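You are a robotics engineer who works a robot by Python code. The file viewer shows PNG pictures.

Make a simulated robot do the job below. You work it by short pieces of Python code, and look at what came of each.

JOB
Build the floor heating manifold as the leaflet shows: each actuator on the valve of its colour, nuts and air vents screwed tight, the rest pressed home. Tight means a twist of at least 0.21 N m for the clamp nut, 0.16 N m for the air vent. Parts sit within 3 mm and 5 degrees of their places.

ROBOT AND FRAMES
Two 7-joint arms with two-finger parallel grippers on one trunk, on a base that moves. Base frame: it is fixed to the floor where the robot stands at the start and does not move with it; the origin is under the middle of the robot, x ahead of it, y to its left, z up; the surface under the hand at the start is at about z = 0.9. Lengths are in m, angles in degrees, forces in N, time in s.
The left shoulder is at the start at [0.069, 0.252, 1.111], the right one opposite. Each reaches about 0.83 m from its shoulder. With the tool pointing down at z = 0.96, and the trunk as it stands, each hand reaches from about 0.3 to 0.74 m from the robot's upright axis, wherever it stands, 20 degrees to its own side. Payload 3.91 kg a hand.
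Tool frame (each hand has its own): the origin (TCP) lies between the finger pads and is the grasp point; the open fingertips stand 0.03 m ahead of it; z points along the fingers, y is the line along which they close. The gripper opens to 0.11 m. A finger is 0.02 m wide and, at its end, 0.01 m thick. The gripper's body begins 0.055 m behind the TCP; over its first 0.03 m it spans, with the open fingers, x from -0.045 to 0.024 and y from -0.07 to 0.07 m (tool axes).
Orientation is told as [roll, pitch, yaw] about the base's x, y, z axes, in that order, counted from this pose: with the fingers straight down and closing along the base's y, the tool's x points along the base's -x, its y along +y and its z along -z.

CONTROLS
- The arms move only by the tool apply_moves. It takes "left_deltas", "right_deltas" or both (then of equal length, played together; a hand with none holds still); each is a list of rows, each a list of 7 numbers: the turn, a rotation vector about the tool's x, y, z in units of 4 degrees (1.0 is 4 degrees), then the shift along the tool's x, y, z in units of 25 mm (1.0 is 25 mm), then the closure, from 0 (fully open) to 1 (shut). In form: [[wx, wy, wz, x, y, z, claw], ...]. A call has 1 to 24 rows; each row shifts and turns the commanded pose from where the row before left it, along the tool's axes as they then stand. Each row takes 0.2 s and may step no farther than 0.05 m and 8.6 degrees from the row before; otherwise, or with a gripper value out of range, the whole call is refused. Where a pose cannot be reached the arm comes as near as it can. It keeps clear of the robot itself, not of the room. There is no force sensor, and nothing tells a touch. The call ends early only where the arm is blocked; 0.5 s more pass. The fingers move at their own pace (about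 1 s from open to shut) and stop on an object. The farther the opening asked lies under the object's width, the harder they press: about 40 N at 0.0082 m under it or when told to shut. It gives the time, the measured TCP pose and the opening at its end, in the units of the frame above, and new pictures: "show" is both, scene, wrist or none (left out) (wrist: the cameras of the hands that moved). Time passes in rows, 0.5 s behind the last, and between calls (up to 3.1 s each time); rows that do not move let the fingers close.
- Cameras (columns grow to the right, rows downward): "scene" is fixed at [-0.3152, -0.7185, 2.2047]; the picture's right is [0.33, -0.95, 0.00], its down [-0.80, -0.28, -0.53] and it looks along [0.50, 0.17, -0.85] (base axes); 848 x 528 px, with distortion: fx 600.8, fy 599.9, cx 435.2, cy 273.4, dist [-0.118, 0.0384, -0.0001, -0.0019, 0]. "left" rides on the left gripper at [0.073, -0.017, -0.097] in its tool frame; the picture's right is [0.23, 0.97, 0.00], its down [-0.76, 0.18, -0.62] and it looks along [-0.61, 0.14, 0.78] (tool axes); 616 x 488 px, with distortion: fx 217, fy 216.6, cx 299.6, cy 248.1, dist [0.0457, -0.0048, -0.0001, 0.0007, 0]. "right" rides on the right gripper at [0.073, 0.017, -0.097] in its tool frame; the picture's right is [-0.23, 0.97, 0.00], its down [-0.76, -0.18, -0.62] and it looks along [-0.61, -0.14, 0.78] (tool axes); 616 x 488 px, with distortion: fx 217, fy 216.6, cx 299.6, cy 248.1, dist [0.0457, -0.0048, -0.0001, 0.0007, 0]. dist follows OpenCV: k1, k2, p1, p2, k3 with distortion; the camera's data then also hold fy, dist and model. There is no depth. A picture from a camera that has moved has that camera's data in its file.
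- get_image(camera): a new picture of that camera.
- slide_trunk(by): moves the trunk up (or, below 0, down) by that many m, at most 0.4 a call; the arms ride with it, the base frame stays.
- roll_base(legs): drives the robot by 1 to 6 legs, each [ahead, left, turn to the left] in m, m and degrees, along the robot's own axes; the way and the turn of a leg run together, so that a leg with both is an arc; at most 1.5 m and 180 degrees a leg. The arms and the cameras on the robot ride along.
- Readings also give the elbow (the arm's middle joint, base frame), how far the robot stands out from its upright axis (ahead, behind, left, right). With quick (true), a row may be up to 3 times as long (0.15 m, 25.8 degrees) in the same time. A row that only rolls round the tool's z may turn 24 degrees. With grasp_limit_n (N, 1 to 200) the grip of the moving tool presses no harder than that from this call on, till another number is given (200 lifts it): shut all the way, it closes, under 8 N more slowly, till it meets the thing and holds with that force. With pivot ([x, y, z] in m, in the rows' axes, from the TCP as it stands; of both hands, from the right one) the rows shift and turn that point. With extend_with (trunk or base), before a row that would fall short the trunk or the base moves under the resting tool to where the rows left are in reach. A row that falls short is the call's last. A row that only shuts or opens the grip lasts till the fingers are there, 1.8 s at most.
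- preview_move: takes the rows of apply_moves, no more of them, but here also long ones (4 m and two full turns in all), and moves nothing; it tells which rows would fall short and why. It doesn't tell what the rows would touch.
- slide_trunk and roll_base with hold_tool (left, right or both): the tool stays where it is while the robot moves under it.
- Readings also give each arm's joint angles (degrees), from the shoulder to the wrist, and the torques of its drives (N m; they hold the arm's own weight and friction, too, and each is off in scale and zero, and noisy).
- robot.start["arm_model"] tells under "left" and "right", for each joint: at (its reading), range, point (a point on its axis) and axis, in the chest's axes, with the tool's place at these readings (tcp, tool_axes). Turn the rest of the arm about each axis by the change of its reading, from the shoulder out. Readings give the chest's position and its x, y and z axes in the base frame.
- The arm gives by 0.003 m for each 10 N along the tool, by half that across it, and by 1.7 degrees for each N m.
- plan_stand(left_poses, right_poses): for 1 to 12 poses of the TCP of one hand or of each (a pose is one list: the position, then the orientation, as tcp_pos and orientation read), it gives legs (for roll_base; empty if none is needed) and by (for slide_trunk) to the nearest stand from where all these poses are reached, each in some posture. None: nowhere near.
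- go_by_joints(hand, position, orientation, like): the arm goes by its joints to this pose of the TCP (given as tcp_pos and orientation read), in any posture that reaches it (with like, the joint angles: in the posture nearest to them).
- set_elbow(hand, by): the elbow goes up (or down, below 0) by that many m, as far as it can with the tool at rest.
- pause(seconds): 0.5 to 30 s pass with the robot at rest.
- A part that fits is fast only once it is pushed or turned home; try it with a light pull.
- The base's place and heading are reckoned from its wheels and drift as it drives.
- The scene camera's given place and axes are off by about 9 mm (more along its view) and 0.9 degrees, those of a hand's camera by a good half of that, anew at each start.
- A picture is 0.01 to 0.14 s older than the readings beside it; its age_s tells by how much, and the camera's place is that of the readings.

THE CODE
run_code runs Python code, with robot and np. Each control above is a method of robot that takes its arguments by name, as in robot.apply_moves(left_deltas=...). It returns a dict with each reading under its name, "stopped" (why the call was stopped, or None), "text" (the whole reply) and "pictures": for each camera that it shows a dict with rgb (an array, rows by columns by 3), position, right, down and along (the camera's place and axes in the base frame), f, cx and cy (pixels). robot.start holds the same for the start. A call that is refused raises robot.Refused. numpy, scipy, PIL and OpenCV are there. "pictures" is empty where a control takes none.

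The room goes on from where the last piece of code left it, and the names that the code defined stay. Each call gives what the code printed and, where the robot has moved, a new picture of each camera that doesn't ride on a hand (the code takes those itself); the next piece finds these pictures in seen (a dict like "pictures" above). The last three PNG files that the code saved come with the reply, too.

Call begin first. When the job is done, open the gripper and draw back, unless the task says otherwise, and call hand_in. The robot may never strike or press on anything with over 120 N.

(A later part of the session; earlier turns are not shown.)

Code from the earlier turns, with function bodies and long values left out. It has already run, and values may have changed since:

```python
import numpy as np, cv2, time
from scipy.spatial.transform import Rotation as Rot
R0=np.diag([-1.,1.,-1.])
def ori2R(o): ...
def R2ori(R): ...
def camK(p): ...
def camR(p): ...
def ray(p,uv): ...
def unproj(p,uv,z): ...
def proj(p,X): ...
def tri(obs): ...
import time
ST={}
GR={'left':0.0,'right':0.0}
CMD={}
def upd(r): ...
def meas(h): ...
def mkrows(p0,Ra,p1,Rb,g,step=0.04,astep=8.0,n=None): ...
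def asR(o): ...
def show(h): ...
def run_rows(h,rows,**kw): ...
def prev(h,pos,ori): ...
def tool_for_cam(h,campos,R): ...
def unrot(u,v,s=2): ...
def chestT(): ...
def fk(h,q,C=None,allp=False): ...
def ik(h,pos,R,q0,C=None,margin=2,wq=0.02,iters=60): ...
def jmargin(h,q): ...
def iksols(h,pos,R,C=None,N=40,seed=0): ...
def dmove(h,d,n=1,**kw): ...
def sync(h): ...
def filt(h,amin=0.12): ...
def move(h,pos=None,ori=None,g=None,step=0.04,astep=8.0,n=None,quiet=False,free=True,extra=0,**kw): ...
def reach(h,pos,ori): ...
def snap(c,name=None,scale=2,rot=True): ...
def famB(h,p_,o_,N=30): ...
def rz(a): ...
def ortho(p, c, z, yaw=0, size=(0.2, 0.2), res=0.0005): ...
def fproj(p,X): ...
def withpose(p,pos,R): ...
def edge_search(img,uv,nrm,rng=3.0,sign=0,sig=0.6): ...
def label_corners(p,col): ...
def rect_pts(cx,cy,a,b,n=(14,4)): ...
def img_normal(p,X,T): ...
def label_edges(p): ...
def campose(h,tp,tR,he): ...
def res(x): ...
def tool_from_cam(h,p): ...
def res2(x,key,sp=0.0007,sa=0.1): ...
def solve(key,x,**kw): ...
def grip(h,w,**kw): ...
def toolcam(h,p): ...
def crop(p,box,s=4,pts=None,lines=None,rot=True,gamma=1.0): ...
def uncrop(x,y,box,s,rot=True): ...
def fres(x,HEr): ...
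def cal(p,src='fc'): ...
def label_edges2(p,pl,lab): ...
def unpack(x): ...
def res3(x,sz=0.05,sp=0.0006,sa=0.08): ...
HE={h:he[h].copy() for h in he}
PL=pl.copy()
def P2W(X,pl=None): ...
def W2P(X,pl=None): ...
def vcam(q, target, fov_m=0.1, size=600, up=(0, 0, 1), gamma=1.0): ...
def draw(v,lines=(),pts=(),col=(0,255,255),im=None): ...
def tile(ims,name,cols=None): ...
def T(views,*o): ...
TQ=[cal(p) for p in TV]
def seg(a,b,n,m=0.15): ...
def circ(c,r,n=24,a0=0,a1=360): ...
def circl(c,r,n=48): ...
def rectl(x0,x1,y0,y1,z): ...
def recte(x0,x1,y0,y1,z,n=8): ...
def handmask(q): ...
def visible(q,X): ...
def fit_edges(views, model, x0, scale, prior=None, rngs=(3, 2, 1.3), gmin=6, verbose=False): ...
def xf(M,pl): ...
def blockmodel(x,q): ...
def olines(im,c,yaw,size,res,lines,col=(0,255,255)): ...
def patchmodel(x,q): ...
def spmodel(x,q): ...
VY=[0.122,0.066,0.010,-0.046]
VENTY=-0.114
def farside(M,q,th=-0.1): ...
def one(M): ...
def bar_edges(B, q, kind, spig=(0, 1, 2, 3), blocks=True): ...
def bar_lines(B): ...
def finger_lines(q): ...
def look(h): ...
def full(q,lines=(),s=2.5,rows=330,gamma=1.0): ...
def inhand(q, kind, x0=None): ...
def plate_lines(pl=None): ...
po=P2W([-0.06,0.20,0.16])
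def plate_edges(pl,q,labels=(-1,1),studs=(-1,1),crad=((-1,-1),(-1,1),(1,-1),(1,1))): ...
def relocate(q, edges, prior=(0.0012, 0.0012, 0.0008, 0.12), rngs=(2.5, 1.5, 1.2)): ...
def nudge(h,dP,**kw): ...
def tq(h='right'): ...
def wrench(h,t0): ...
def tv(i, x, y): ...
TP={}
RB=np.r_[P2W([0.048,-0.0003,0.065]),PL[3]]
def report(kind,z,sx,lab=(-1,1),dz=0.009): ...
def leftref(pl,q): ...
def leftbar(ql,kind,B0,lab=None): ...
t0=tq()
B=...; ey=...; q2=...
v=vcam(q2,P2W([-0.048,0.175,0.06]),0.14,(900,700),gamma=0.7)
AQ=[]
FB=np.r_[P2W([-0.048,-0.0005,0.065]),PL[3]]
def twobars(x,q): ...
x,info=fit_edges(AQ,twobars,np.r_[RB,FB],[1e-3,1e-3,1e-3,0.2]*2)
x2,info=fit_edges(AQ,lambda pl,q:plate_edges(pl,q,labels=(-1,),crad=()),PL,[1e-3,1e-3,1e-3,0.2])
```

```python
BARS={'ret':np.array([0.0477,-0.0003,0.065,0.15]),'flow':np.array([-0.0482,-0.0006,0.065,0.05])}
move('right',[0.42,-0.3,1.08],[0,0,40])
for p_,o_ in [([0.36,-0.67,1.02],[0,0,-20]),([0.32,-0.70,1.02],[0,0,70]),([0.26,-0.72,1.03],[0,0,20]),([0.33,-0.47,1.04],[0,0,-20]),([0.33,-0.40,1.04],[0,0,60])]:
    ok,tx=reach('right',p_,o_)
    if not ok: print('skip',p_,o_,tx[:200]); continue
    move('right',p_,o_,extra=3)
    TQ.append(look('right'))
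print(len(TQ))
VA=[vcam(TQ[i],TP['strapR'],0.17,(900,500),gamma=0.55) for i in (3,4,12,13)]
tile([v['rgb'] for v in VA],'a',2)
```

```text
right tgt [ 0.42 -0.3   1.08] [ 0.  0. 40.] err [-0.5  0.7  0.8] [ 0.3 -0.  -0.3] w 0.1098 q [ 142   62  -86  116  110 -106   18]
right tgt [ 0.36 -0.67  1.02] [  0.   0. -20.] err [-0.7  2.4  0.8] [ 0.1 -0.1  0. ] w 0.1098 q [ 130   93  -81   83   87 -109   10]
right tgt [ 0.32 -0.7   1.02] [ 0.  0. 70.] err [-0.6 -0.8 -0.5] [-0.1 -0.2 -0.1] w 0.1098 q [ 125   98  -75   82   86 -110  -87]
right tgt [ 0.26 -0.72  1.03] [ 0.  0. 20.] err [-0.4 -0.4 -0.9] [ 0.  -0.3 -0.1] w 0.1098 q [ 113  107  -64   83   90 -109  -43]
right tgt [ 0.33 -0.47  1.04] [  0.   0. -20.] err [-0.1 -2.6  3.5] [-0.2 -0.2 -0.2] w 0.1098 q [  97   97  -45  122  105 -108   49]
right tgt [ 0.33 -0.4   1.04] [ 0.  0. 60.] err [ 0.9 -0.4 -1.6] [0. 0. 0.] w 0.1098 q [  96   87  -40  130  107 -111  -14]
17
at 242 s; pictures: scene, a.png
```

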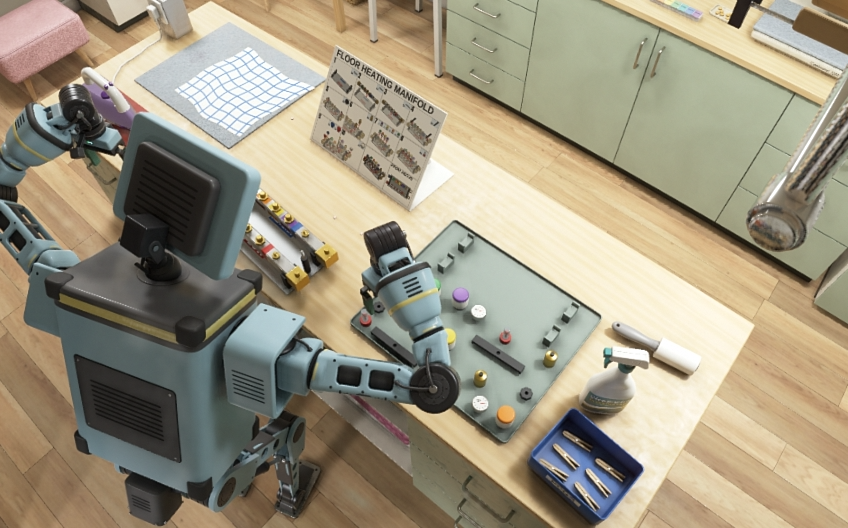

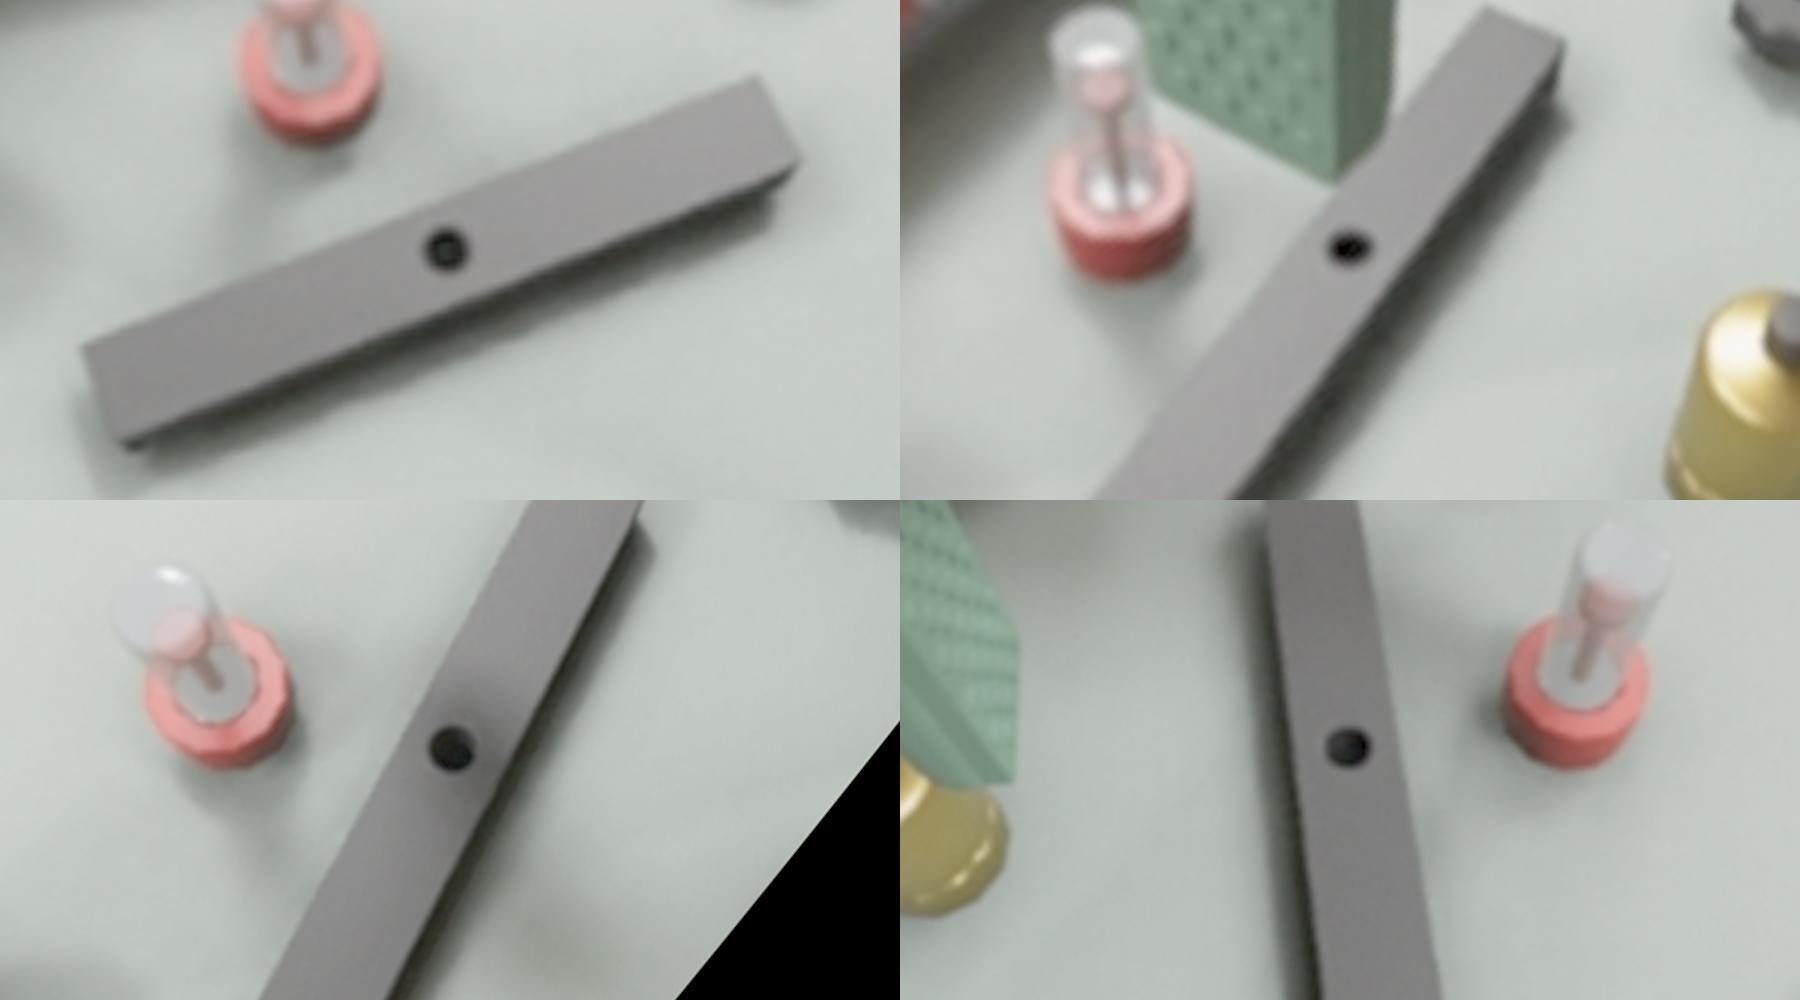

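```python
def strapmodel(x,q):
    a,b,r=x[8:11]; out=[]
    for pl in (x[:4],x[4:8]):
        out.append(xf(np.r_[seg((-a,-b,0),(-a,b,0),20,0.05),seg((a,-b,0),(a,b,0),20,0.05),seg((-a,b,0),(a,b,0),6),seg((-a,-b,0),(a,-b,0),6),circ((0,0,0),r,12)],pl))
    return np.vstack(out)
x0=np.r_[TP['strapR'],-21,TP['strapL'],-21,0.01,0.069,0.0043]
xs,info=fit_edges(TQ,strapmodel,x0,[1e-3,1e-3,1e-3,0.2]*2+[1e-3]*3,rngs=(4,3,2,1.3),gmin=3); print(xs,info)
SR,SL=xs[:4].copy(),xs[4:8].copy()
def strap_lines(pl): return [P2W(l,pl) for l in (rectl(-xs[8],xs[8],-xs[9],xs[9],0),circl((0,0,0),xs[10]))]
VA=[vcam(TQ[11],P2W([0,0.06,0],SR),0.07,(600,500),gamma=0.45),vcam(TQ[11],P2W([0,0.06,0],SL),0.07,(600,500),gamma=0.45),vcam(TQ[1],P2W([0,0.06,0],SR),0.07,(600,500),gamma=0.45),vcam(TQ[15],SL[:3],0.17,(600,500),gamma=0.55),vcam(TQ[16],SL[:3],0.17,(600,500),gamma=0.55),vcam(TQ[0],SR[:3],0.17,(600,500),gamma=0.45)]
tile([draw(v,strap_lines(SR)+strap_lines(SL)) for v in VA],'a',3)
```

```text
[  0.3152  -0.6744   0.9192 -17.6836   0.2552  -0.4345   0.9197 -20.776    0.0102   0.0699   0.0043] {'n': 846, 'med': 0.31}
at 242 s; pictures: a.png
```

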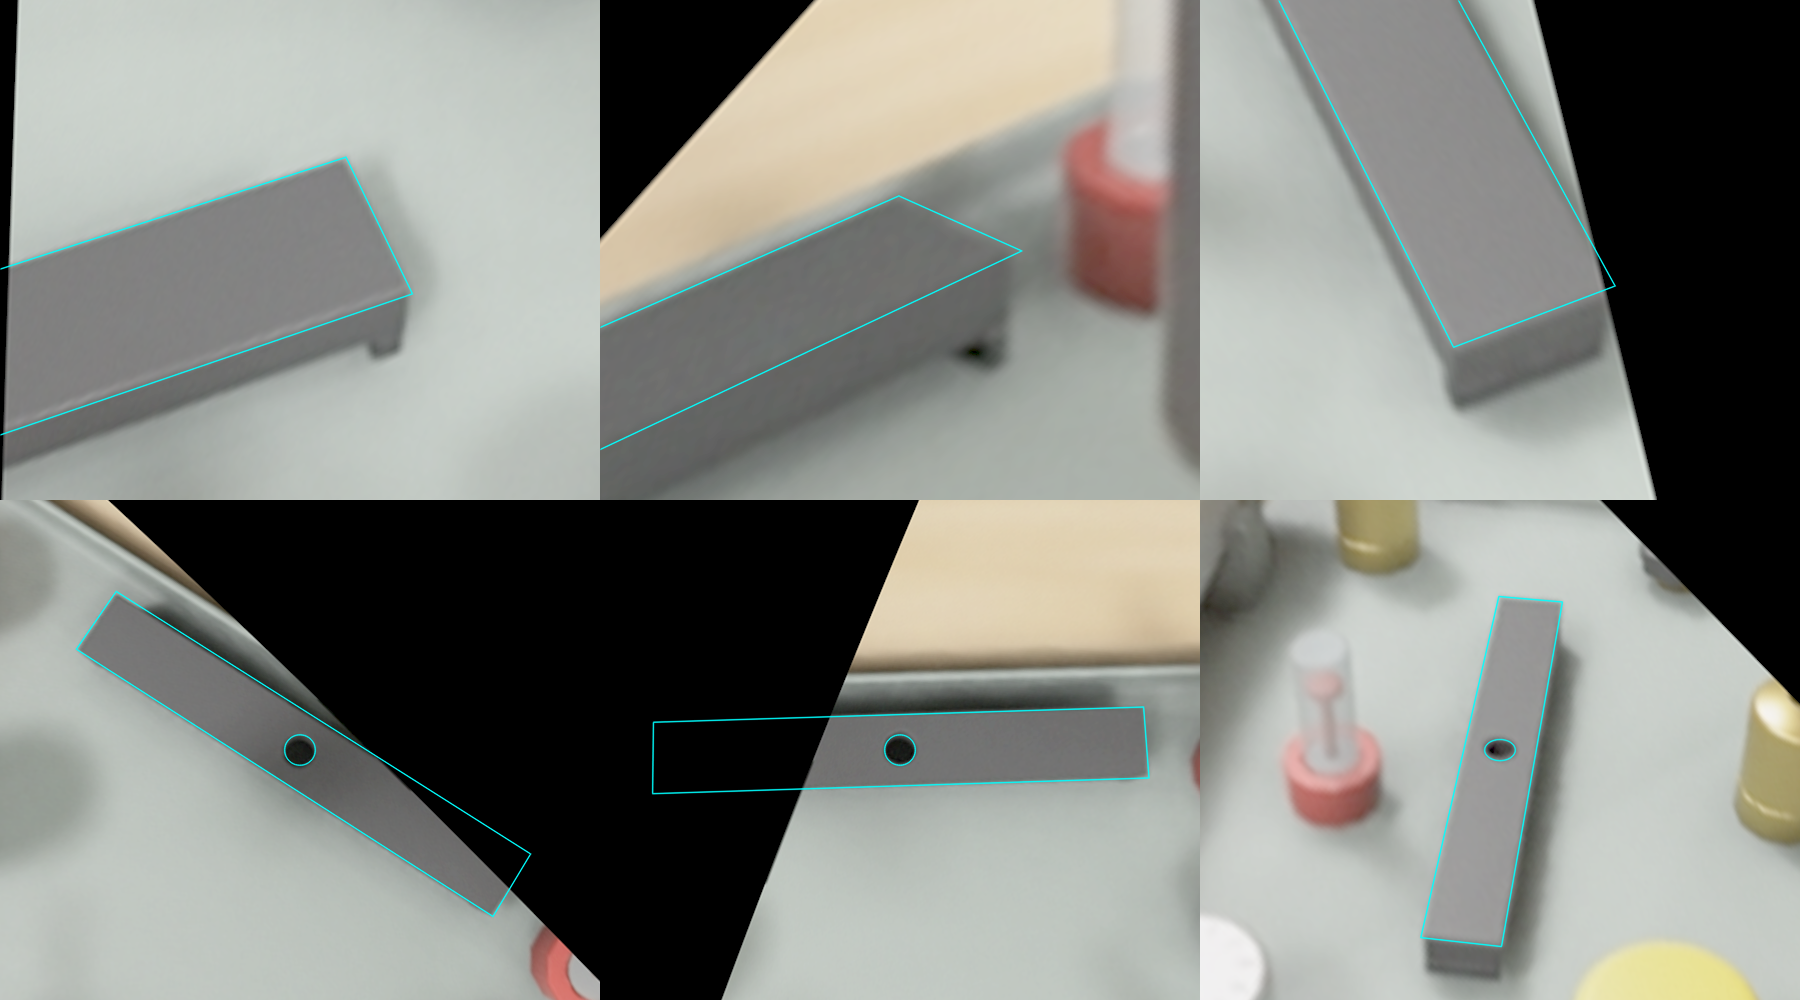

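```python
r=upd(robot.slide_trunk(by=0.08)); sync('left'); sync('right'); print(ST['chest position'],ST['right_tcp_pos'],ST['left_tcp_pos'])
move('left',[0.38,0.42,1.14],[0,0,10])
r=upd(robot.set_elbow(hand='right',by=0.05)); print(ST['right_elbow'],ST['right_joint angles'])
GR['right']=1-0.030/0.11
ys=SR[3]+90
move('right',[*SR[:2],1.06],[0,0,ys])
move('right',[*SR[:2],1.0],step=0.02,extra=3)
q=look('right')
def strap1(pl,q): 
    a,b,r=0.0102,0.0699,0.0043
    return xf(np.r_[seg((-a,-b,0),(-a,b,0),20,0.05),seg((a,-b,0),(a,b,0),20,0.05),seg((-a,b,0),(a,b,0),6),seg((-a,-b,0),(a,-b,0),6),circ((0,0,0),r,16)],pl)
x,info=fit_edges([q],strap1,SR,[1e-3,1e-3,1e-3,0.2],prior=[2e-3,2e-3,0.5e-3,0.5],gmin=3); print(x-SR,info,'tcp in strap frame',W2P(q['tp'][0],x)*1000)
tile([full(q,strap_lines(x)+finger_lines(q),2,gamma=0.7)],'a')
```

```text
[0.0294, -0.0003, 1.1991] [0.3319, -0.3991, 1.119] [0.4138, 0.3853, 1.2023]
left tgt [0.38 0.42 1.14] [ 0.  0. 10.] err [ 4.2 -1.   1.3] [ 0.  -0.1  0. ] w 0.1099 q [ 128   78  -84  114  -77  109 -132]
[0.0971, -0.5769, 1.2205] [111.2, 85.2, -71.7, 127.0, 102.8, -106.2, -16.3]
right tgt [ 0.3152 -0.6744  1.06  ] [ 0.   0.  72.3] err [-2.4 -1.2  4.1] [ 0.   0.  -0.1] w 0.0305 q [102  99 -73  87  91 -99 -84]
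right tgt [ 0.3152 -0.6744  1.    ] [ 0.   0.  72.3] err [-1.7  1.   0.9] [-0.  -0.1 -0.1] w 0.0305 q [ 97 100 -80  89  92 -87 -83]
[-0.0003  0.0001  0.0003 -0.0244] {'n': 59, 'med': 0.12} tcp in strap frame [-0.768  -0.2008 81.0463]
at 251 s; pictures: scene, a.png
```

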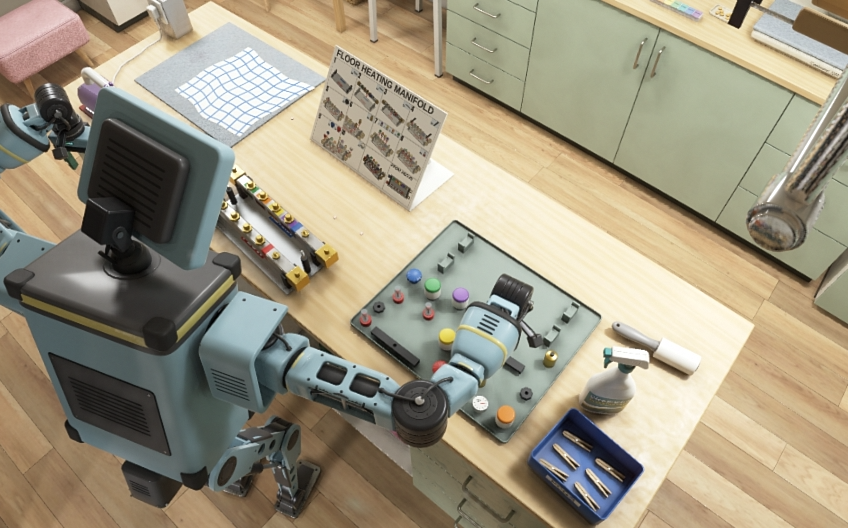

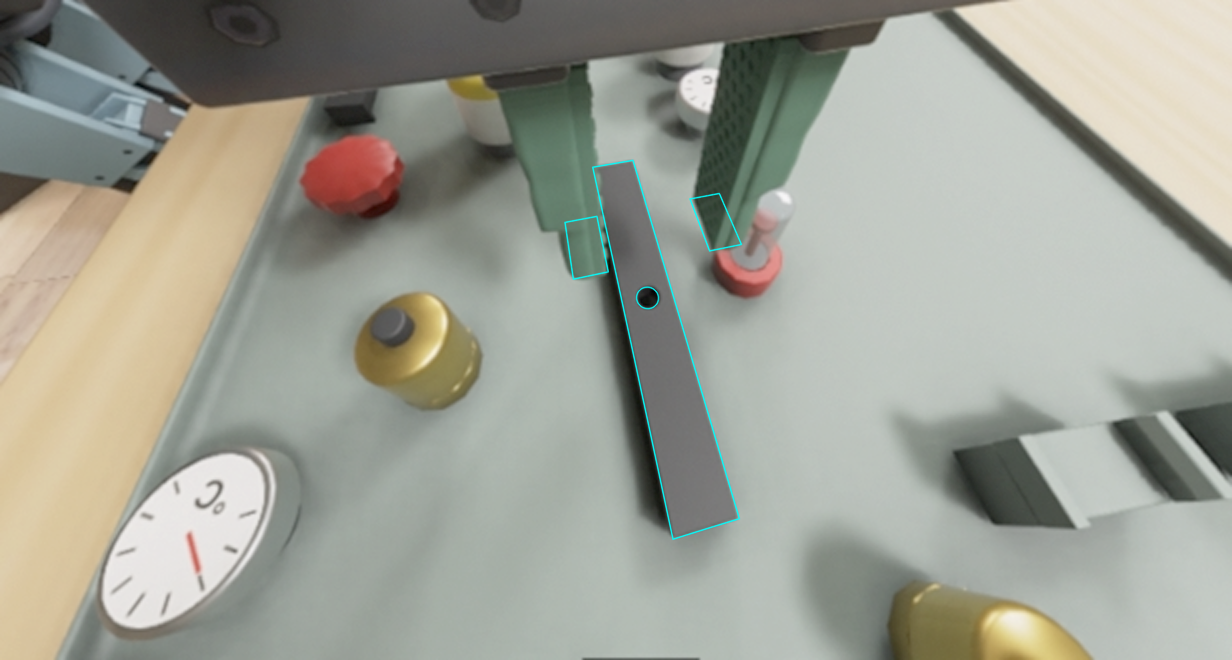

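```python
move('right',[*SR[:2],0.955],step=0.02,extra=2)
q=look('right'); x,info=fit_edges([q],strap1,SR,[1e-3,1e-3,1e-3,0.2],prior=[2e-3,2e-3,0.5e-3,0.5],gmin=3,rngs=(4,2,1.3)); e=q['tp'][0]-x[:3]; print(e*1000,info)
move('right',CMD['right'][0]+[-e[0]*0.7,-e[1]*0.7,-0.017],step=0.01,extra=2)
q=look('right'); x,info=fit_edges([q],strap1,SR,[1e-3,1e-3,1e-3,0.2],prior=[2e-3,2e-3,2e-3,0.5],gmin=3,rngs=(4,2,1.3)); print(W2P(q['tp'][0],x)*1000,x,info)
print(grip('right',0))
move('right',CMD['right'][0]+[0,0,0.06],step=0.015,extra=1)
q=look('right')
def toolview(q,yaw=0): 
    t=withpose(q,*campose(q['cam'],np.zeros(3),ori2R([0,0,yaw]),HE[q['cam']])); t['tp']=(np.zeros(3),ori2R([0,0,yaw])); return t
t=toolview(q,90); SH,info=fit_edges([t],strap1,[0,0,-0.019,0],[1e-3,1e-3,1e-3,0.2],prior=[2e-3,2e-3,2e-3,0.5],gmin=3,rngs=(4,2,1.3)); print(SH,info)
tile([full(t,strap_lines(SH),2,gamma=0.7)],'a')
```

```text
right tgt [ 0.3152 -0.6744  0.955 ] [-0.   0.  72.2] err [-1.8 -0.6  0.3] [-0.  -0.1 -0. ] w 0.0305 q [ 93  99 -84  88  93 -78 -84]
[-0.6718 -1.0804 34.3456] {'n': 57, 'med': 0.22}
right tgt [ 0.3153 -0.6738  0.9381] [-0.   0.  72.2] err [-0.8 -3.  -1.1] [-0. -0. -0.] w 0.0305 q [ 92  98 -86  87  94 -75 -84]
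[ 0.3396 -1.7375 17.3923] [  0.3149  -0.6743   0.9197 -17.5486] {'n': 51, 'med': 0.27}
0.0184
right tgt [ 0.3151 -0.6744  0.9979] [-0.1  0.  72.2] err [ 0.1 -1.1 -2.8] [-0. -0. -0.] w 0.0184 q [ 94 100 -78  88  93 -85 -84]
[-0.0008  0.0008 -0.0157  0.0811] {'n': 29, 'med': 0.07}
at 255 s; pictures: scene, a.png
```

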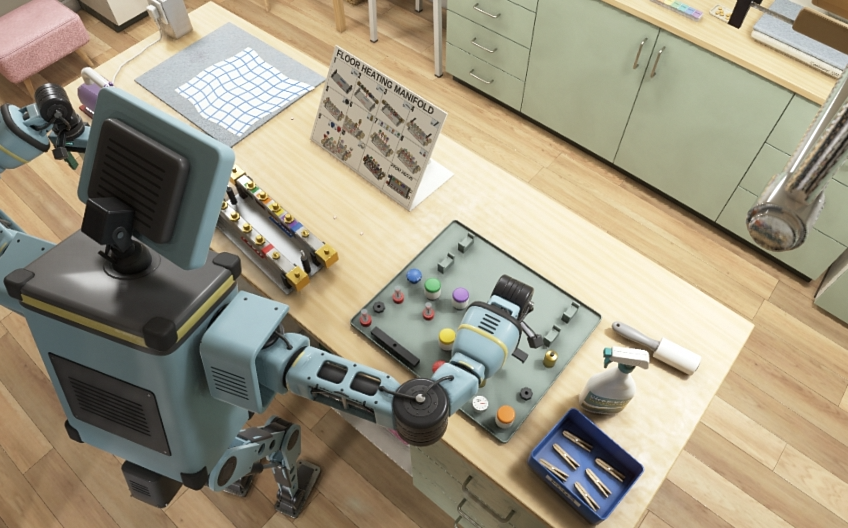

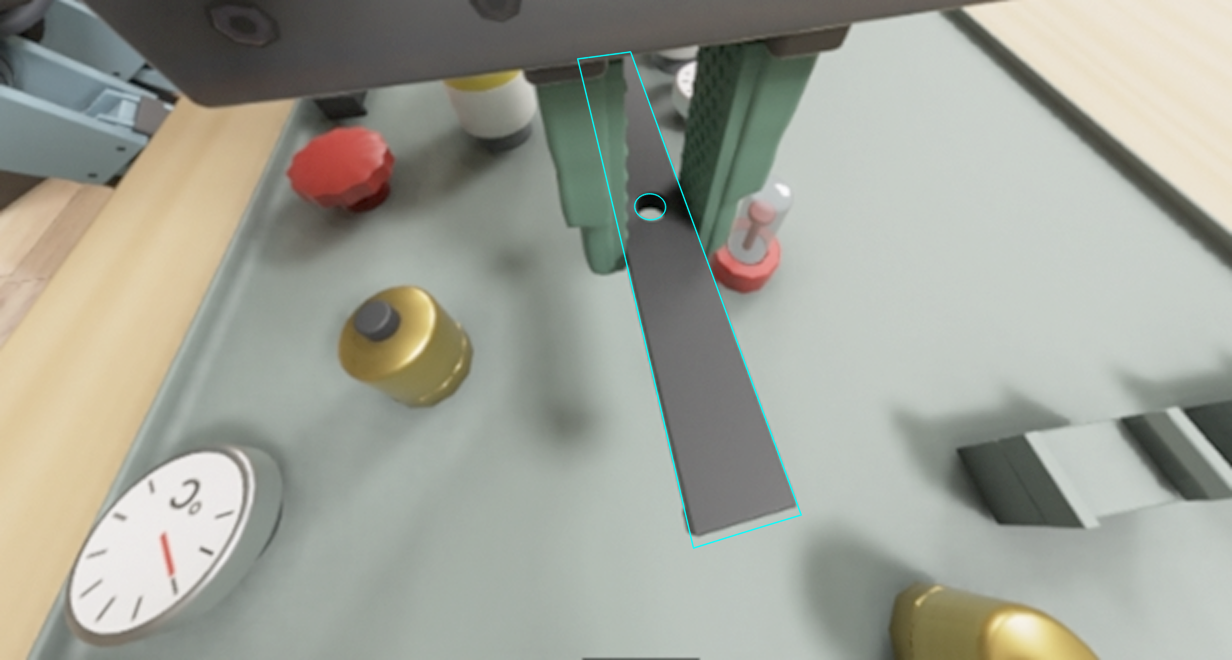

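```python
def xf6(M,x):
    R=rz(x[3])@Rot.from_euler('xy',[x[4],x[5] if len(x)>5 else 0],degrees=True).as_matrix(); M=np.array(M,float).copy(); M[:,:3]=M[:,:3]@R.T+x[:3]
    if M.shape[1]>3: M[:,3:6]=M[:,3:6]@R.T
    return M
def strap5(x,q): return xf6(strap1(np.zeros(4),q),x)
def strap_lines5(x): return [xf6(l,x) for l in strap_lines(np.zeros(4))]+[xf6(np.array([[-0.0102,-0.0699,0],[-0.0102,-0.0699,-0.016],[0.0102,-0.0699,-0.016],[0.0102,-0.0699,0]]),x)]
for tl in (0,2,4,6):
    print(fit_edges([t],strap5,[0,0.0017,-0.0175,0,tl],[1e-3,1e-3,1e-3,0.2,0.3],prior=[2e-3,2e-3,2e-3,0.5,5],gmin=3,rngs=(5,3,2,1.3)))
SH,info=fit_edges([t],strap5,[0,0.0017,-0.0175,0,4],[1e-3,1e-3,1e-3,0.2,0.3],prior=[2e-3,2e-3,2e-3,0.5,5],gmin=3,rngs=(5,3,2,1.3))
v=vcam(t,[0,-0.03,-0.02],0.09,(700,900),gamma=0.5)
tile([v['rgb'],draw(v,strap_lines5(SH))],'a')
```

```text
(array([-0.0005,  0.002 , -0.017 , -0.1822, -0.9384]), {'n': 35, 'med': 0.11})
(array([-0.0005,  0.002 , -0.017 , -0.1773, -0.9145]), {'n': 35, 'med': 0.12})
(array([-0.0005,  0.002 , -0.017 , -0.1752, -0.9041]), {'n': 35, 'med': 0.12})
(array([-0.0005,  0.002 , -0.017 , -0.175 , -0.9029]), {'n': 35, 'med': 0.12})
at 255 s; pictures: a.png
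```

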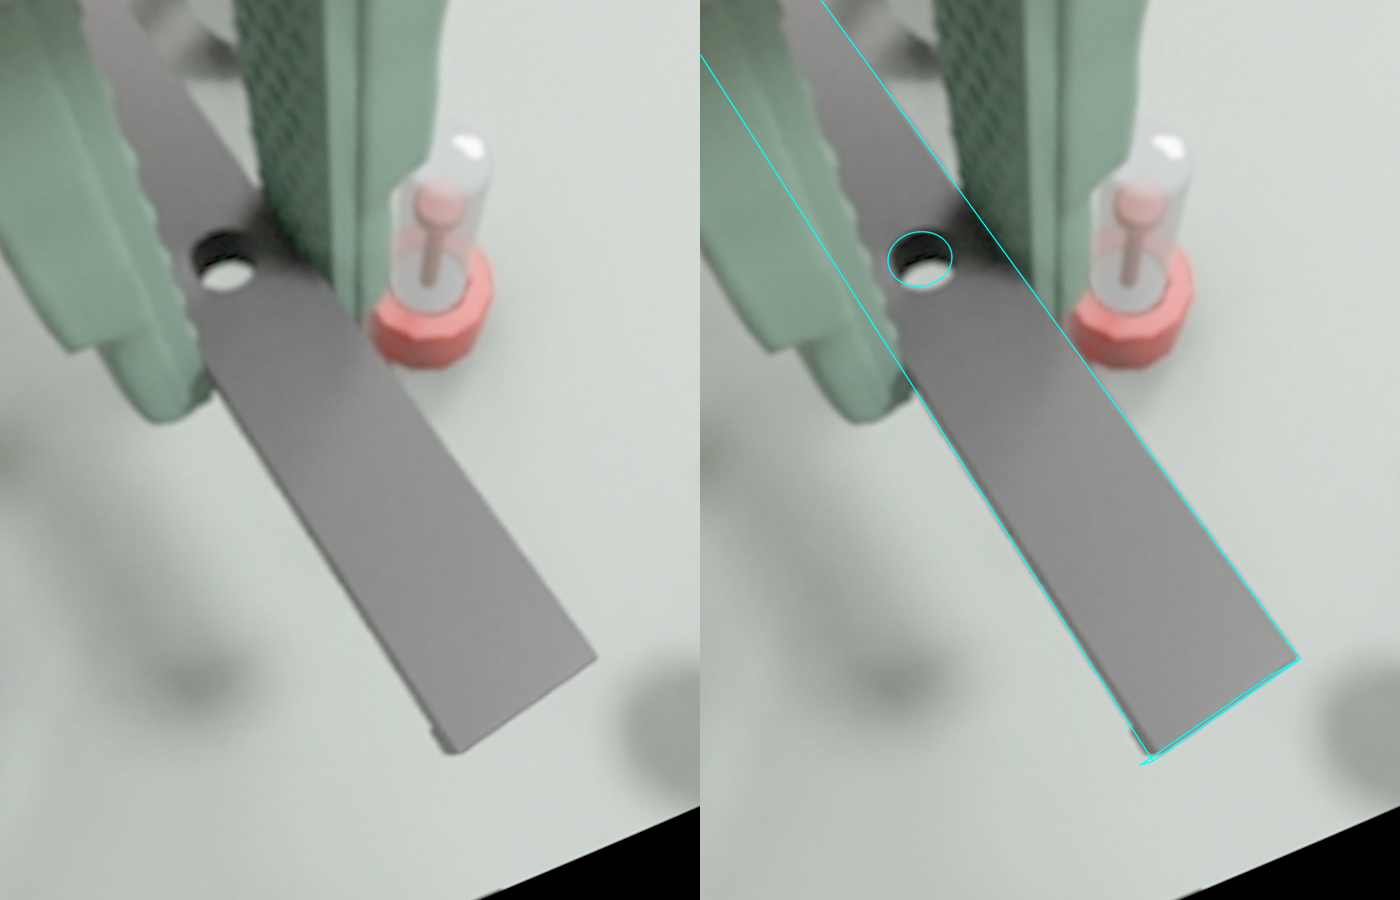

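```python
lib8=r'''
def barpose(kind,pl=None):
    pl=PL if pl is None else pl; b=BARS[kind]; return np.r_[P2W(b[:3],pl),pl[3]+b[3]]
OCC=[]   # static occluders in the plate frame: (x,y,r,z0,z1) or point sets
def asm_edges(pl,q):
    return np.r_[bar_edges(barpose('ret',pl),q,'ret'),bar_edges(barpose('flow',pl),q,'flow')]
def addmask(q,Pts,grow=2):
    m=handmask(q).astype(np.uint8); c=(Pts-q['position'])@q['along']
    Pts=Pts[c>0.01]
    if len(Pts)<3: return
    uv=np.clip(fproj(q,Pts),-3000,3000); k=np.zeros_like(m)
    cv2.fillConvexPoly(k,cv2.convexHull(np.round(uv).astype(np.int32)),1)
    if grow: k=cv2.dilate(k,np.ones((2*grow+1,2*grow+1),np.uint8))
    q['mask']=(m>0)&(k==0)
def cylpts(c,r,z0,z1): return np.r_[circ((c[0],c[1],z0),r,16)[:,:3],circ((c[0],c[1],z1),r,16)[:,:3]]
def boxpts(x0,x1,y0,y1,z0,z1): return np.array([[x,y,z] for x in(x0,x1) for y in np.linspace(y0,y1,5) for z in(z0,z1)])
def held2w(q,P):
    # P in the upright hand frame (x forward from the camera, y left, z up, origin TCP)
    tp,tR=q['tp']; return tp+np.array(P,float)@(tR@R0).T
def reloc(h='right',held=None,prior=(1.5e-3,1.5e-3,0.7e-3,0.1),rngs=(3,2,1.3)):
    q=look(h)
    if held is not None: addmask(q,held2w(q,held))
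    for o in OCC: addmask(q,P2W(o),1)
    return relocate(q,asm_edges,prior=prior,rngs=rngs)
def asm_lines(): return bar_lines(barpose('ret'))+bar_lines(barpose('flow'))+[P2W(circl((0,s*0.165,0.0872),0.004)) for s in(-1,1)]
'''
open('lib8.py','w').write(lib8); exec(lib8)
HOLE=np.array([0.0017,0,-0.0174])
HELD=boxpts(-0.069,0.073,-0.011,0.011,-0.034,-0.017)
move('right',[0.36,-0.6,1.06],[0,0,40])
move('right',[0.42,-0.3,1.07],[0,0,0])
move('right',P2W([-0.0017,-0.165-0.025,0.14]),[0,0,PL[3]],extra=2)
move('right',P2W([-0.0017,-0.165-0.025,0.125]),extra=3)
q=reloc(held=HELD); print(q['shift'],q['info'],W2P(q['tp'][0])*1000)
v=vcam(q,P2W([0,-0.165,0.08]),0.05,(660,660),gamma=0.7)
tile([full(q,asm_lines(),2),draw(v,asm_lines()+[P2W(circl((0,-0.165,0.0575),0.009))])],'a')
```

```text
right tgt [ 0.36 -0.6   1.06] [ 0.  0. 40.] err [-0.4  2.3 -0.6] [-0.3  0.   0. ] w 0.0184 q [ 97  94 -68  97  92 -98 -36]
right tgt [ 0.42 -0.3   1.07] [0. 0. 0.] err [-3.   1.9 -1.5] [-0.1  0.3  0.1] w 0.0184 q [ 103   61  -69  118   94 -104   57]
right tgt [ 0.3793 -0.1614  1.0443] [  0.    0.  -25.3] err [-1.7  0.6 -2.8] [ 0.2 -0.1 -0.1] w 0.0184 q [ 103   42  -74  126   92 -102  108]
right tgt [ 0.3793 -0.1614  1.0293] [  0.   -0.  -25.3] err [-1.1 -0.5 -1.6] [ 0.1 -0.  -0.1] w 0.0184 q [ 102   43  -75  126   90 -101  108]
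[-1.7098 -0.2508  0.1393] {'n': 109, 'med': 0.44} [  -3.214  -191.7804  124.3095]
at 261 s; pictures: scene, a.png
```

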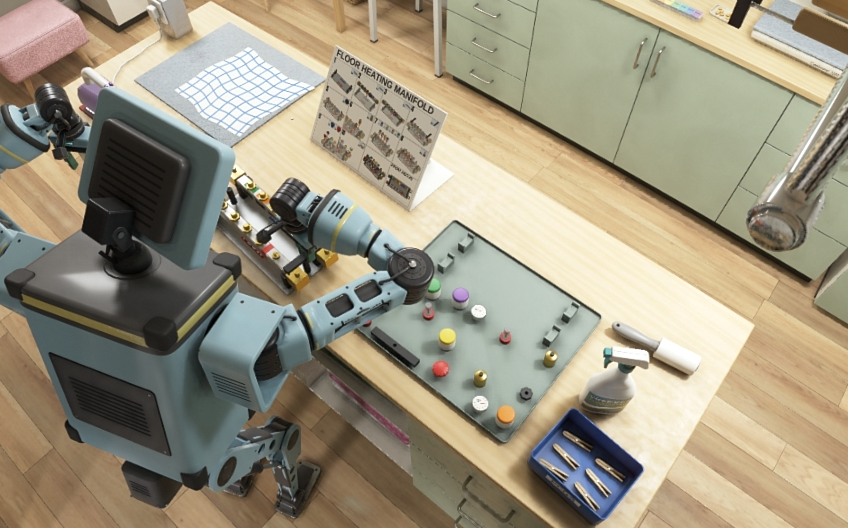

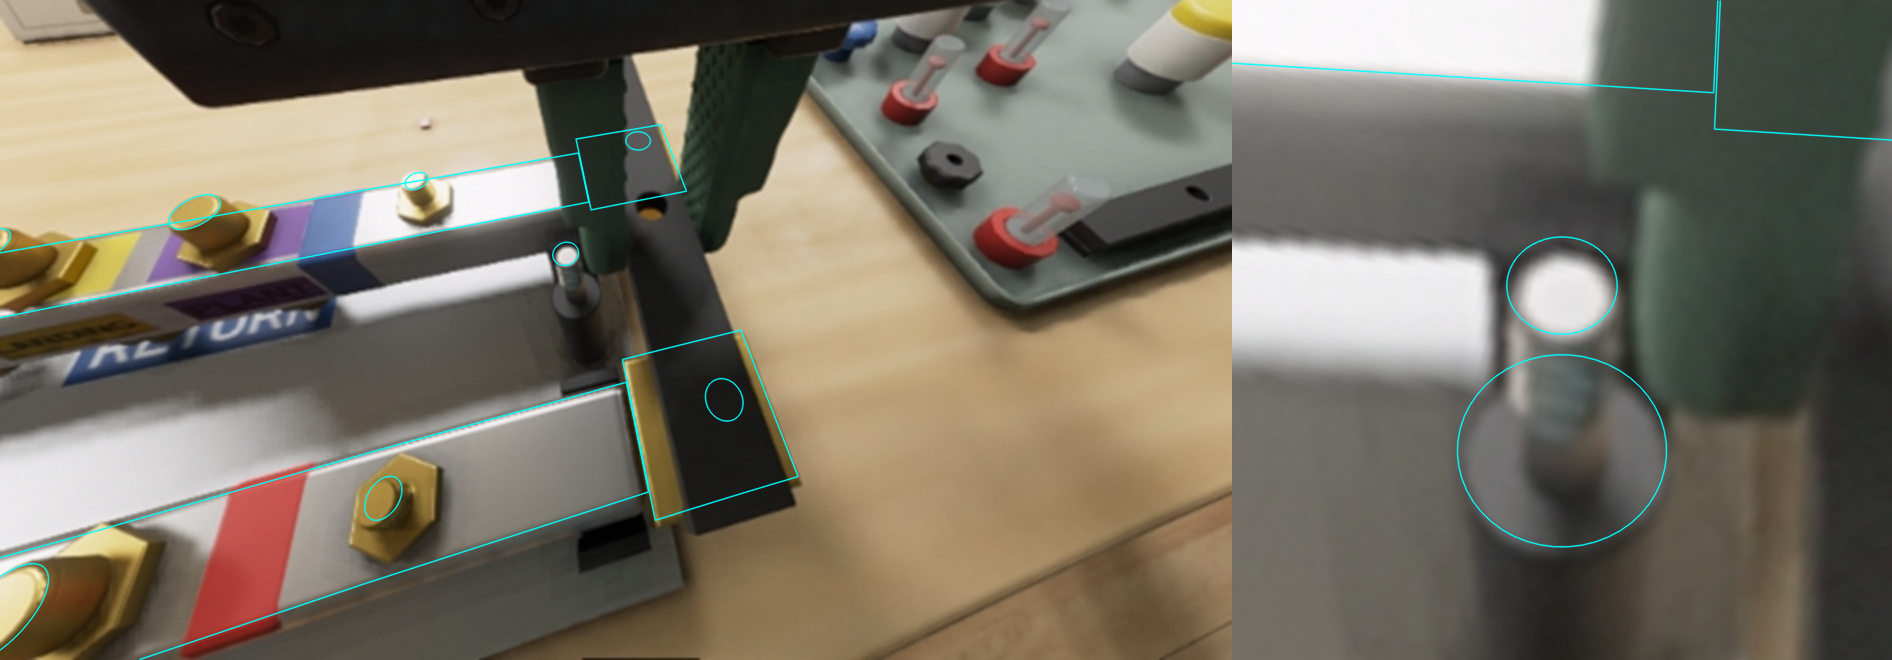

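```python
DIM=dict(ch=0.0024,hw=0.016,pw=0.0115,pl=0.0226,sr=0.0075,st=0.0168,sr2=0.0065,hz=0.002,hr=0.014,b0=-0.0686,b1=-0.0865,pr=0.0055,pt=0.014,vz=0.001,vr=0.0115)
def cylsides(c,r,z0,z1,cam,n=4):
    d=np.array(c[:2])-cam[:2]; D=np.linalg.norm(d); d=d/D; nn=np.array([-d[1],d[0]]); s_=min(r/D,0.99); out=[]
    for s in(-1,1):
        b=np.array(c[:2])+r*(s*nn*np.sqrt(1-s_*s_)-d*s_); out.append(seg((*b,z0),(*b,z1),n,0.05))
    return np.vstack(out)
def hexe(c,r,n=3):
    V=[(c[0]+r*np.cos(a),c[1]+r*np.sin(a),c[2]) for a in np.radians(np.arange(7)*60)]
    return np.vstack([seg(V[i],V[i+1],n,0.25) for i in range(6)])
def bar_edges2(B,q,kind,D=None,skip=()):
    D=DIM if D is None else D
    cam=W2P(q['position'],B); ql=dict(position=cam); out=[]
    out.append(one(np.r_[recte(-0.0195,0.0195,0.1761,0.2218,0,6),recte(-0.0195,0.0195,-0.2159,-0.1761,0,6)]))
    top=-0.003; ch=D['ch']; hw=D['hw']
    V=np.array([[hw-ch,top],[hw,top-ch],[hw,top-0.032+ch],[hw-ch,top-0.032]]); V=np.r_[V,V*[-1,1]]
    ang=np.arctan2(V[:,0]-cam[0],cam[2]-V[:,1])
    for j in (ang.argmin(),ang.argmax()):
        M=seg((V[j,0],-0.15,V[j,1]),(V[j,0],0.15,V[j,1]),40,0.0); out.append(np.c_[M,np.full(40,V[j,1]>-0.02)])
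    for i,y in enumerate(VY):
        ok=float((kind,i) not in skip)
        M=farside(circ((0,y,D['st']-0.001),D['sr']-0.0003,16),ql,0.2); M[:,6]*=ok; out.append(M)
        M=one(cylsides((0,y),D['sr'],0.006,D['st']-0.002,cam)); M[:,6]*=ok*(np.hypot(cam[0],cam[1]-y)>0.03); out.append(M)
        M=hexe((0,y,D['hz']),D['hr']); M=farside(M,ql,-0.3); d=np.array([0,y])-cam[:2]; d/=np.linalg.norm(d)
        rel=M[:,:2]-[0,y]; M[:,6]*=ok*(np.abs(rel@[-d[1],d[0]])>0.0085); out.append(M)
        if kind=='ret':
            for s in(-1,1):
                out.append(one(seg((-0.009,y+s*D['pl'],top),(0.009,y+s*D['pl'],top),5)))
    for y in(D['b0'],D['b1']): out.append(one(seg((-0.012,y,top),(0.012,y,top),6)))
    for i,y in ((4,0.2),(5,-0.2)):
        ok=float((kind,i) not in skip)
        M=one(cylsides((0,y),D['pr'],0.003,D['pt']-0.002,cam)); M[:,6]*=ok*(np.hypot(cam[0],cam[1]-y)>0.03); out.append(M)
    M=farside(hexe((0,VENTY,D['vz']),D['vr']),ql,-0.3); d=np.array([0,VENTY])-cam[:2]; d/=np.linalg.norm(d); rel=M[:,:2]-[0,VENTY]
    M[:,6]*=float((kind,6) not in skip)*(np.abs(rel@[-d[1],d[0]])>0.005); out.append(M)
    return xf(np.vstack(out),B)
keys=list(DIM)
def m2(x,q):
    D=dict(zip(keys,x[8:])); return np.r_[bar_edges2(x[:4],q,'ret',D),bar_edges2(x[4:8],q,'flow',D)]
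t0_=time.time()
x0=np.r_[barpose('ret'),barpose('flow'),[DIM[k] for k in keys]]
x,info=fit_edges(AQ,m2,x0,[1e-3,1e-3,1e-3,0.2]*2+[1e-3]*len(keys),prior=[2e-3,2e-3,2e-3,0.5]*2+[1.5e-3]*len(keys),rngs=(2.5,1.5))
print(time.time()-t0_,info,W2P(x[:3])*1000,x[3]-PL[3],W2P(x[4:7])*1000,x[7]-PL[3]); print({k:round(v*1000,2) for k,v in zip(keys,x[8:])})
ims=[]
for q_,c_ in((AQ[2],[-0.048,-0.07,0.07]),(AQ[0],[0.048,0.09,0.07])):
    v=vcam(q_,P2W(c_),0.12,(900,600)); M=m2(x,q_); im=v['rgb'].copy()
    for u in fproj(v,M[M[:,6]>0,:3]): cv2.circle(im,tuple(np.round(np.clip(u,-9999,9999)*16).astype(int).tolist()),24,(255,0,255),-1,cv2.LINE_AA,4)
    ims.append(im)
tile(ims,'a')
```

```text
62.092891454696655 {'n': 1259, 'med': 0.48} [47.6528 -0.0883 65.3409] 0.20491098419798348 [-48.2586  -0.4588  65.0483] 0.07360843825103558
{'ch': np.float64(3.54), 'hw': np.float64(15.9), 'pw': np.float64(11.5), 'pl': np.float64(22.87), 'sr': np.float64(7.63), 'st': np.float64(16.03), 'sr2': np.float64(6.5), 'hz': np.float64(1.75), 'hr': np.float64(13.93), 'b0': np.float64(-69.17), 'b1': np.float64(-86.95), 'pr': np.float64(5.59), 'pt': np.float64(13.99), 'vz': np.float64(3.0), 'vr': np.float64(10.57)}
at 261 s; pictures: a.png
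```

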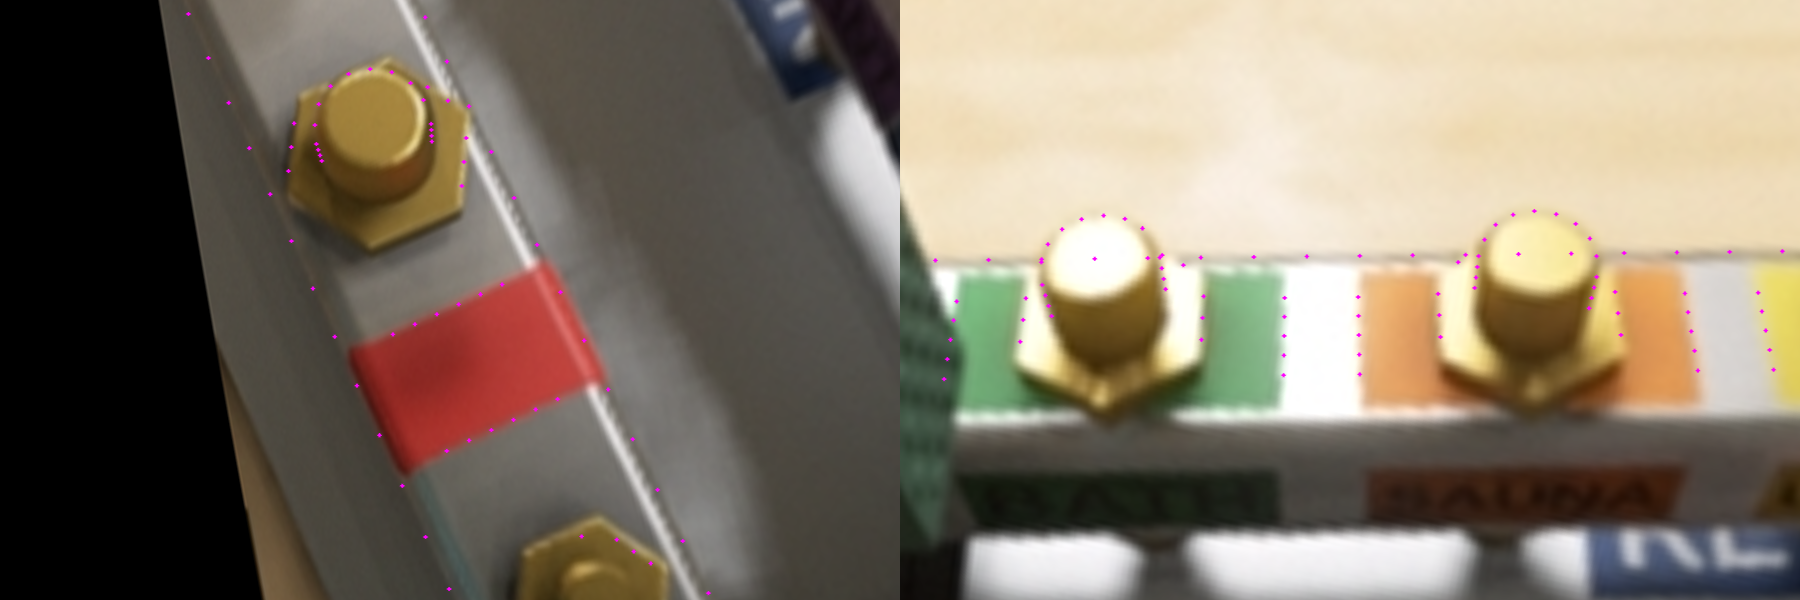

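```python
DIM.update(dict(zip(keys,x[8:]))); DIM['ch']=0.003; DIM['hw']=0.016
BARS={'ret':np.r_[W2P(x[:3])[:2],0.0651,0.15],'flow':np.r_[W2P(x[4:7])[:2],0.0651,0.07]}
lib9=r'''
SKIP=set(); EXTRA=[]
def asm_edges(pl,q):
    L=[bar_edges2(barpose(k,pl),q,k,skip=SKIP) for k in('ret','flow')]
    L+=[f(pl,q) for f in EXTRA]
    return np.vstack(L)
def featimg(q):
    if 'feat' not in q:
        f=q['rgb'].astype(float); g=f.mean(2,keepdims=True)
        q['feat']=np.dstack([np.log(g+25)*75,(f[...,0:1]-f[...,1:2])/(g+40)*110,(f[...,1:2]-f[...,2:3])/(g+40)*110])
    return q['feat']
def fastfit(q,M,center,prior,rngs=(3,2,1.3,1.3),gmin=4,d0=None):
    # rigid motion (t, rotvec about center) of the edge points M that fits the picture
    vis=visible(q,M[:,:3])
    if M.shape[1]>6: vis&=M[:,6]>0
    M=M[vis]; d=np.zeros(6) if d0 is None else np.array(d0,float); prior=np.array(prior,float); F=featimg(q)
    if len(M)<4: return d,dict(n=0,med=None,sd=prior)
    def app(d): R=Rot.from_rotvec(d[3:]).as_matrix(); return (M[:,:3]-center)@R.T+center+d[:3],M[:,3:6]@R.T
    for rng in rngs:
        X,Tn=app(d); uv,nr=img_normal(q,X,Tn); s,g=edge_search(F,uv,nr,rng); w0=np.where(g>gmin,np.minimum(1,g/15),0)
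        J=np.stack([((fproj(q,app(d+np.eye(6)[j]*1e-5)[0])-uv)*nr).sum(1)/1e-5 for j in range(6)],1)
        dd=np.zeros(6)
        for it in range(12):
            r=s-J@dd; c=max(0.45,rng*0.6*0.8**it); w=w0/(1+(r/c)**2)/0.8**2
            H=J.T@(J*w[:,None])+np.diag(1/prior**2); dd=np.linalg.solve(H,J.T@(w*s)-d/prior**2)
        d=d+dd
    r=(s-J@dd)[w0>0]
    return d,dict(n=int((w0>0).sum()),med=round(float(np.median(np.abs(r))),2) if len(r) else None,sd=(np.sqrt(np.diag(np.linalg.inv(H)))[:3]*1000).round(2))
def relocq(q,M=None,pt=(1.2e-3,1.2e-3,0.8e-3),pr=(0.1,0.1,0.12),rngs=(3,2,1.3,1.3)):
    M=asm_edges(PL,q) if M is None else M; c=q['tp'][0]
    d,info=fastfit(q,M,c,np.r_[pt,np.radians(pr)],rngs)
    R=Rot.from_rotvec(d[3:]).as_matrix(); f=lambda P:R.T@(P-c-d[:3])+c
    q2=withpose(q,f(q['position']),R.T@camR(q)); q2['tp']=(f(c),R.T@q['tp'][1]); q2['shift']=((q2['tp'][0]-c)@rz(PL[3])*1000).round(1); q2['info']=info; q2['tp0']=q['tp']
    return q2
def reloc(h='right',held=None,**kw):
    q=look(h)
    if held is not None: addmask(q,held2w(q,held))
    for o in OCC: addmask(q,P2W(o),1)
    return relocq(q,**kw)
def dots(v,M,im=None):
    im=v['rgb'].copy() if im is None else im
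    if M.shape[1]>6: M=M[M[:,6]>0]
    for u in fproj(v,M[:,:3]): cv2.circle(im,tuple(np.round(np.clip(u,-9999,9999)*16).astype(int).tolist()),24,(255,0,255),-1,cv2.LINE_AA,4)
    return im
def stud_edges(sy,q,post=True):
    cam=W2P(q['position']); c=(0,sy*0.165)
    L=[one(circ((*c,0.0872),0.0033,16)),one(cylsides(c,0.004,0.074,0.085,cam))]
    if post: L+=[one(cylsides(c,0.009,0.03,0.056,cam,6))]
    return xf(np.vstack(L),PL)
def featoff(q,M,rngs=(3,2,1.3)):
    q=dict(q); q['mask']=np.ones((488,616),bool)
    d,info=fastfit(q,M,M[:,:3].mean(0),[2e-3,2e-3,1e-6,1e-6,1e-6,1e-6],rngs); return (d[:3]@rz(PL[3])*1000).round(2),info
'''
open('lib9.py','w').write(lib9); exec(lib9)
for q_ in AQ:
    q2=relocq(q_); print(q2['shift'],q2['info'],[featoff(q2,stud_edges(s,q2))[0] for s in(-1,1) if visible(q2,P2W([[0,s*0.165,0.0872]]))[0]])
q=reloc(held=HELD); print(q['shift'],q['info'],W2P(q['tp'][0])*1000,featoff(q,stud_edges(-1,q)))
move('right',P2W([-0.0017,-0.165+0.022,0.125]),extra=3)
q=reloc(held=HELD); print(q['shift'],q['info'],W2P(q['tp'][0])*1000,featoff(q,stud_edges(-1,q)))
v=vcam(q,P2W([0,-0.165,0.08]),0.05,(660,660),gamma=0.7)
tile([full(q,asm_lines(),2),dots(v,stud_edges(-1,q))],'a')
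```

```text
[ 0.1 -0.  -0.1] {'n': 304, 'med': 0.34, 'sd': array([0.14, 0.13, 0.15])} [array([-1.52,  1.7 , -0.  ]), array([-0.31,  0.38, -0.  ])]
[-0.   0.4  0.3] {'n': 202, 'med': 0.33, 'sd': array([0.17, 0.15, 0.22])} []
[-0.2 -0.3  0.1] {'n': 242, 'med': 0.33, 'sd': array([0.14, 0.16, 0.17])} [array([-0.1 , -0.37, -0.  ])]
[-0.8 -0.9  0.2] {'n': 193, 'med': 0.34, 'sd': array([0.17, 0.17, 0.22])} [array([-0.61, -0.06,  0.  ])]
[-0.1  0.3  0.3] {'n': 264, 'med': 0.34, 'sd': array([0.15, 0.13, 0.15])} [array([-0.37,  0.11, -0.  ])]
[-0.2 -0.7 -0.3] {'n': 131, 'med': 0.28, 'sd': array([0.21, 0.16, 0.3 ])} [  -1.9496 -191.5297  123.8409] (array([-0.11, -0.13,  0.  ]), {'n': 35, 'med': 0.38, 'sd': array([0.2 , 0.16, 0.  ])})
right tgt [ 0.3995 -0.1189  1.0293] [  0.   -0.  -25.4] err [ 1.3 -0.9 -3.3] [0.  0.1 0.1] w 0.0184 q [ 103   34  -77  119   88 -101  109]
[ 0.7 -0.3 -1.2] {'n': 200, 'med': 0.35, 'sd': array([0.13, 0.13, 0.17])} [   0.1542 -143.7176  121.6397] (array([-0.23, -0.22,  0.  ]), {'n': 15, 'med': 0.44, 'sd': array([0.44, 0.77, 0.  ])})
at 262 s; pictures: scene, a.png
```

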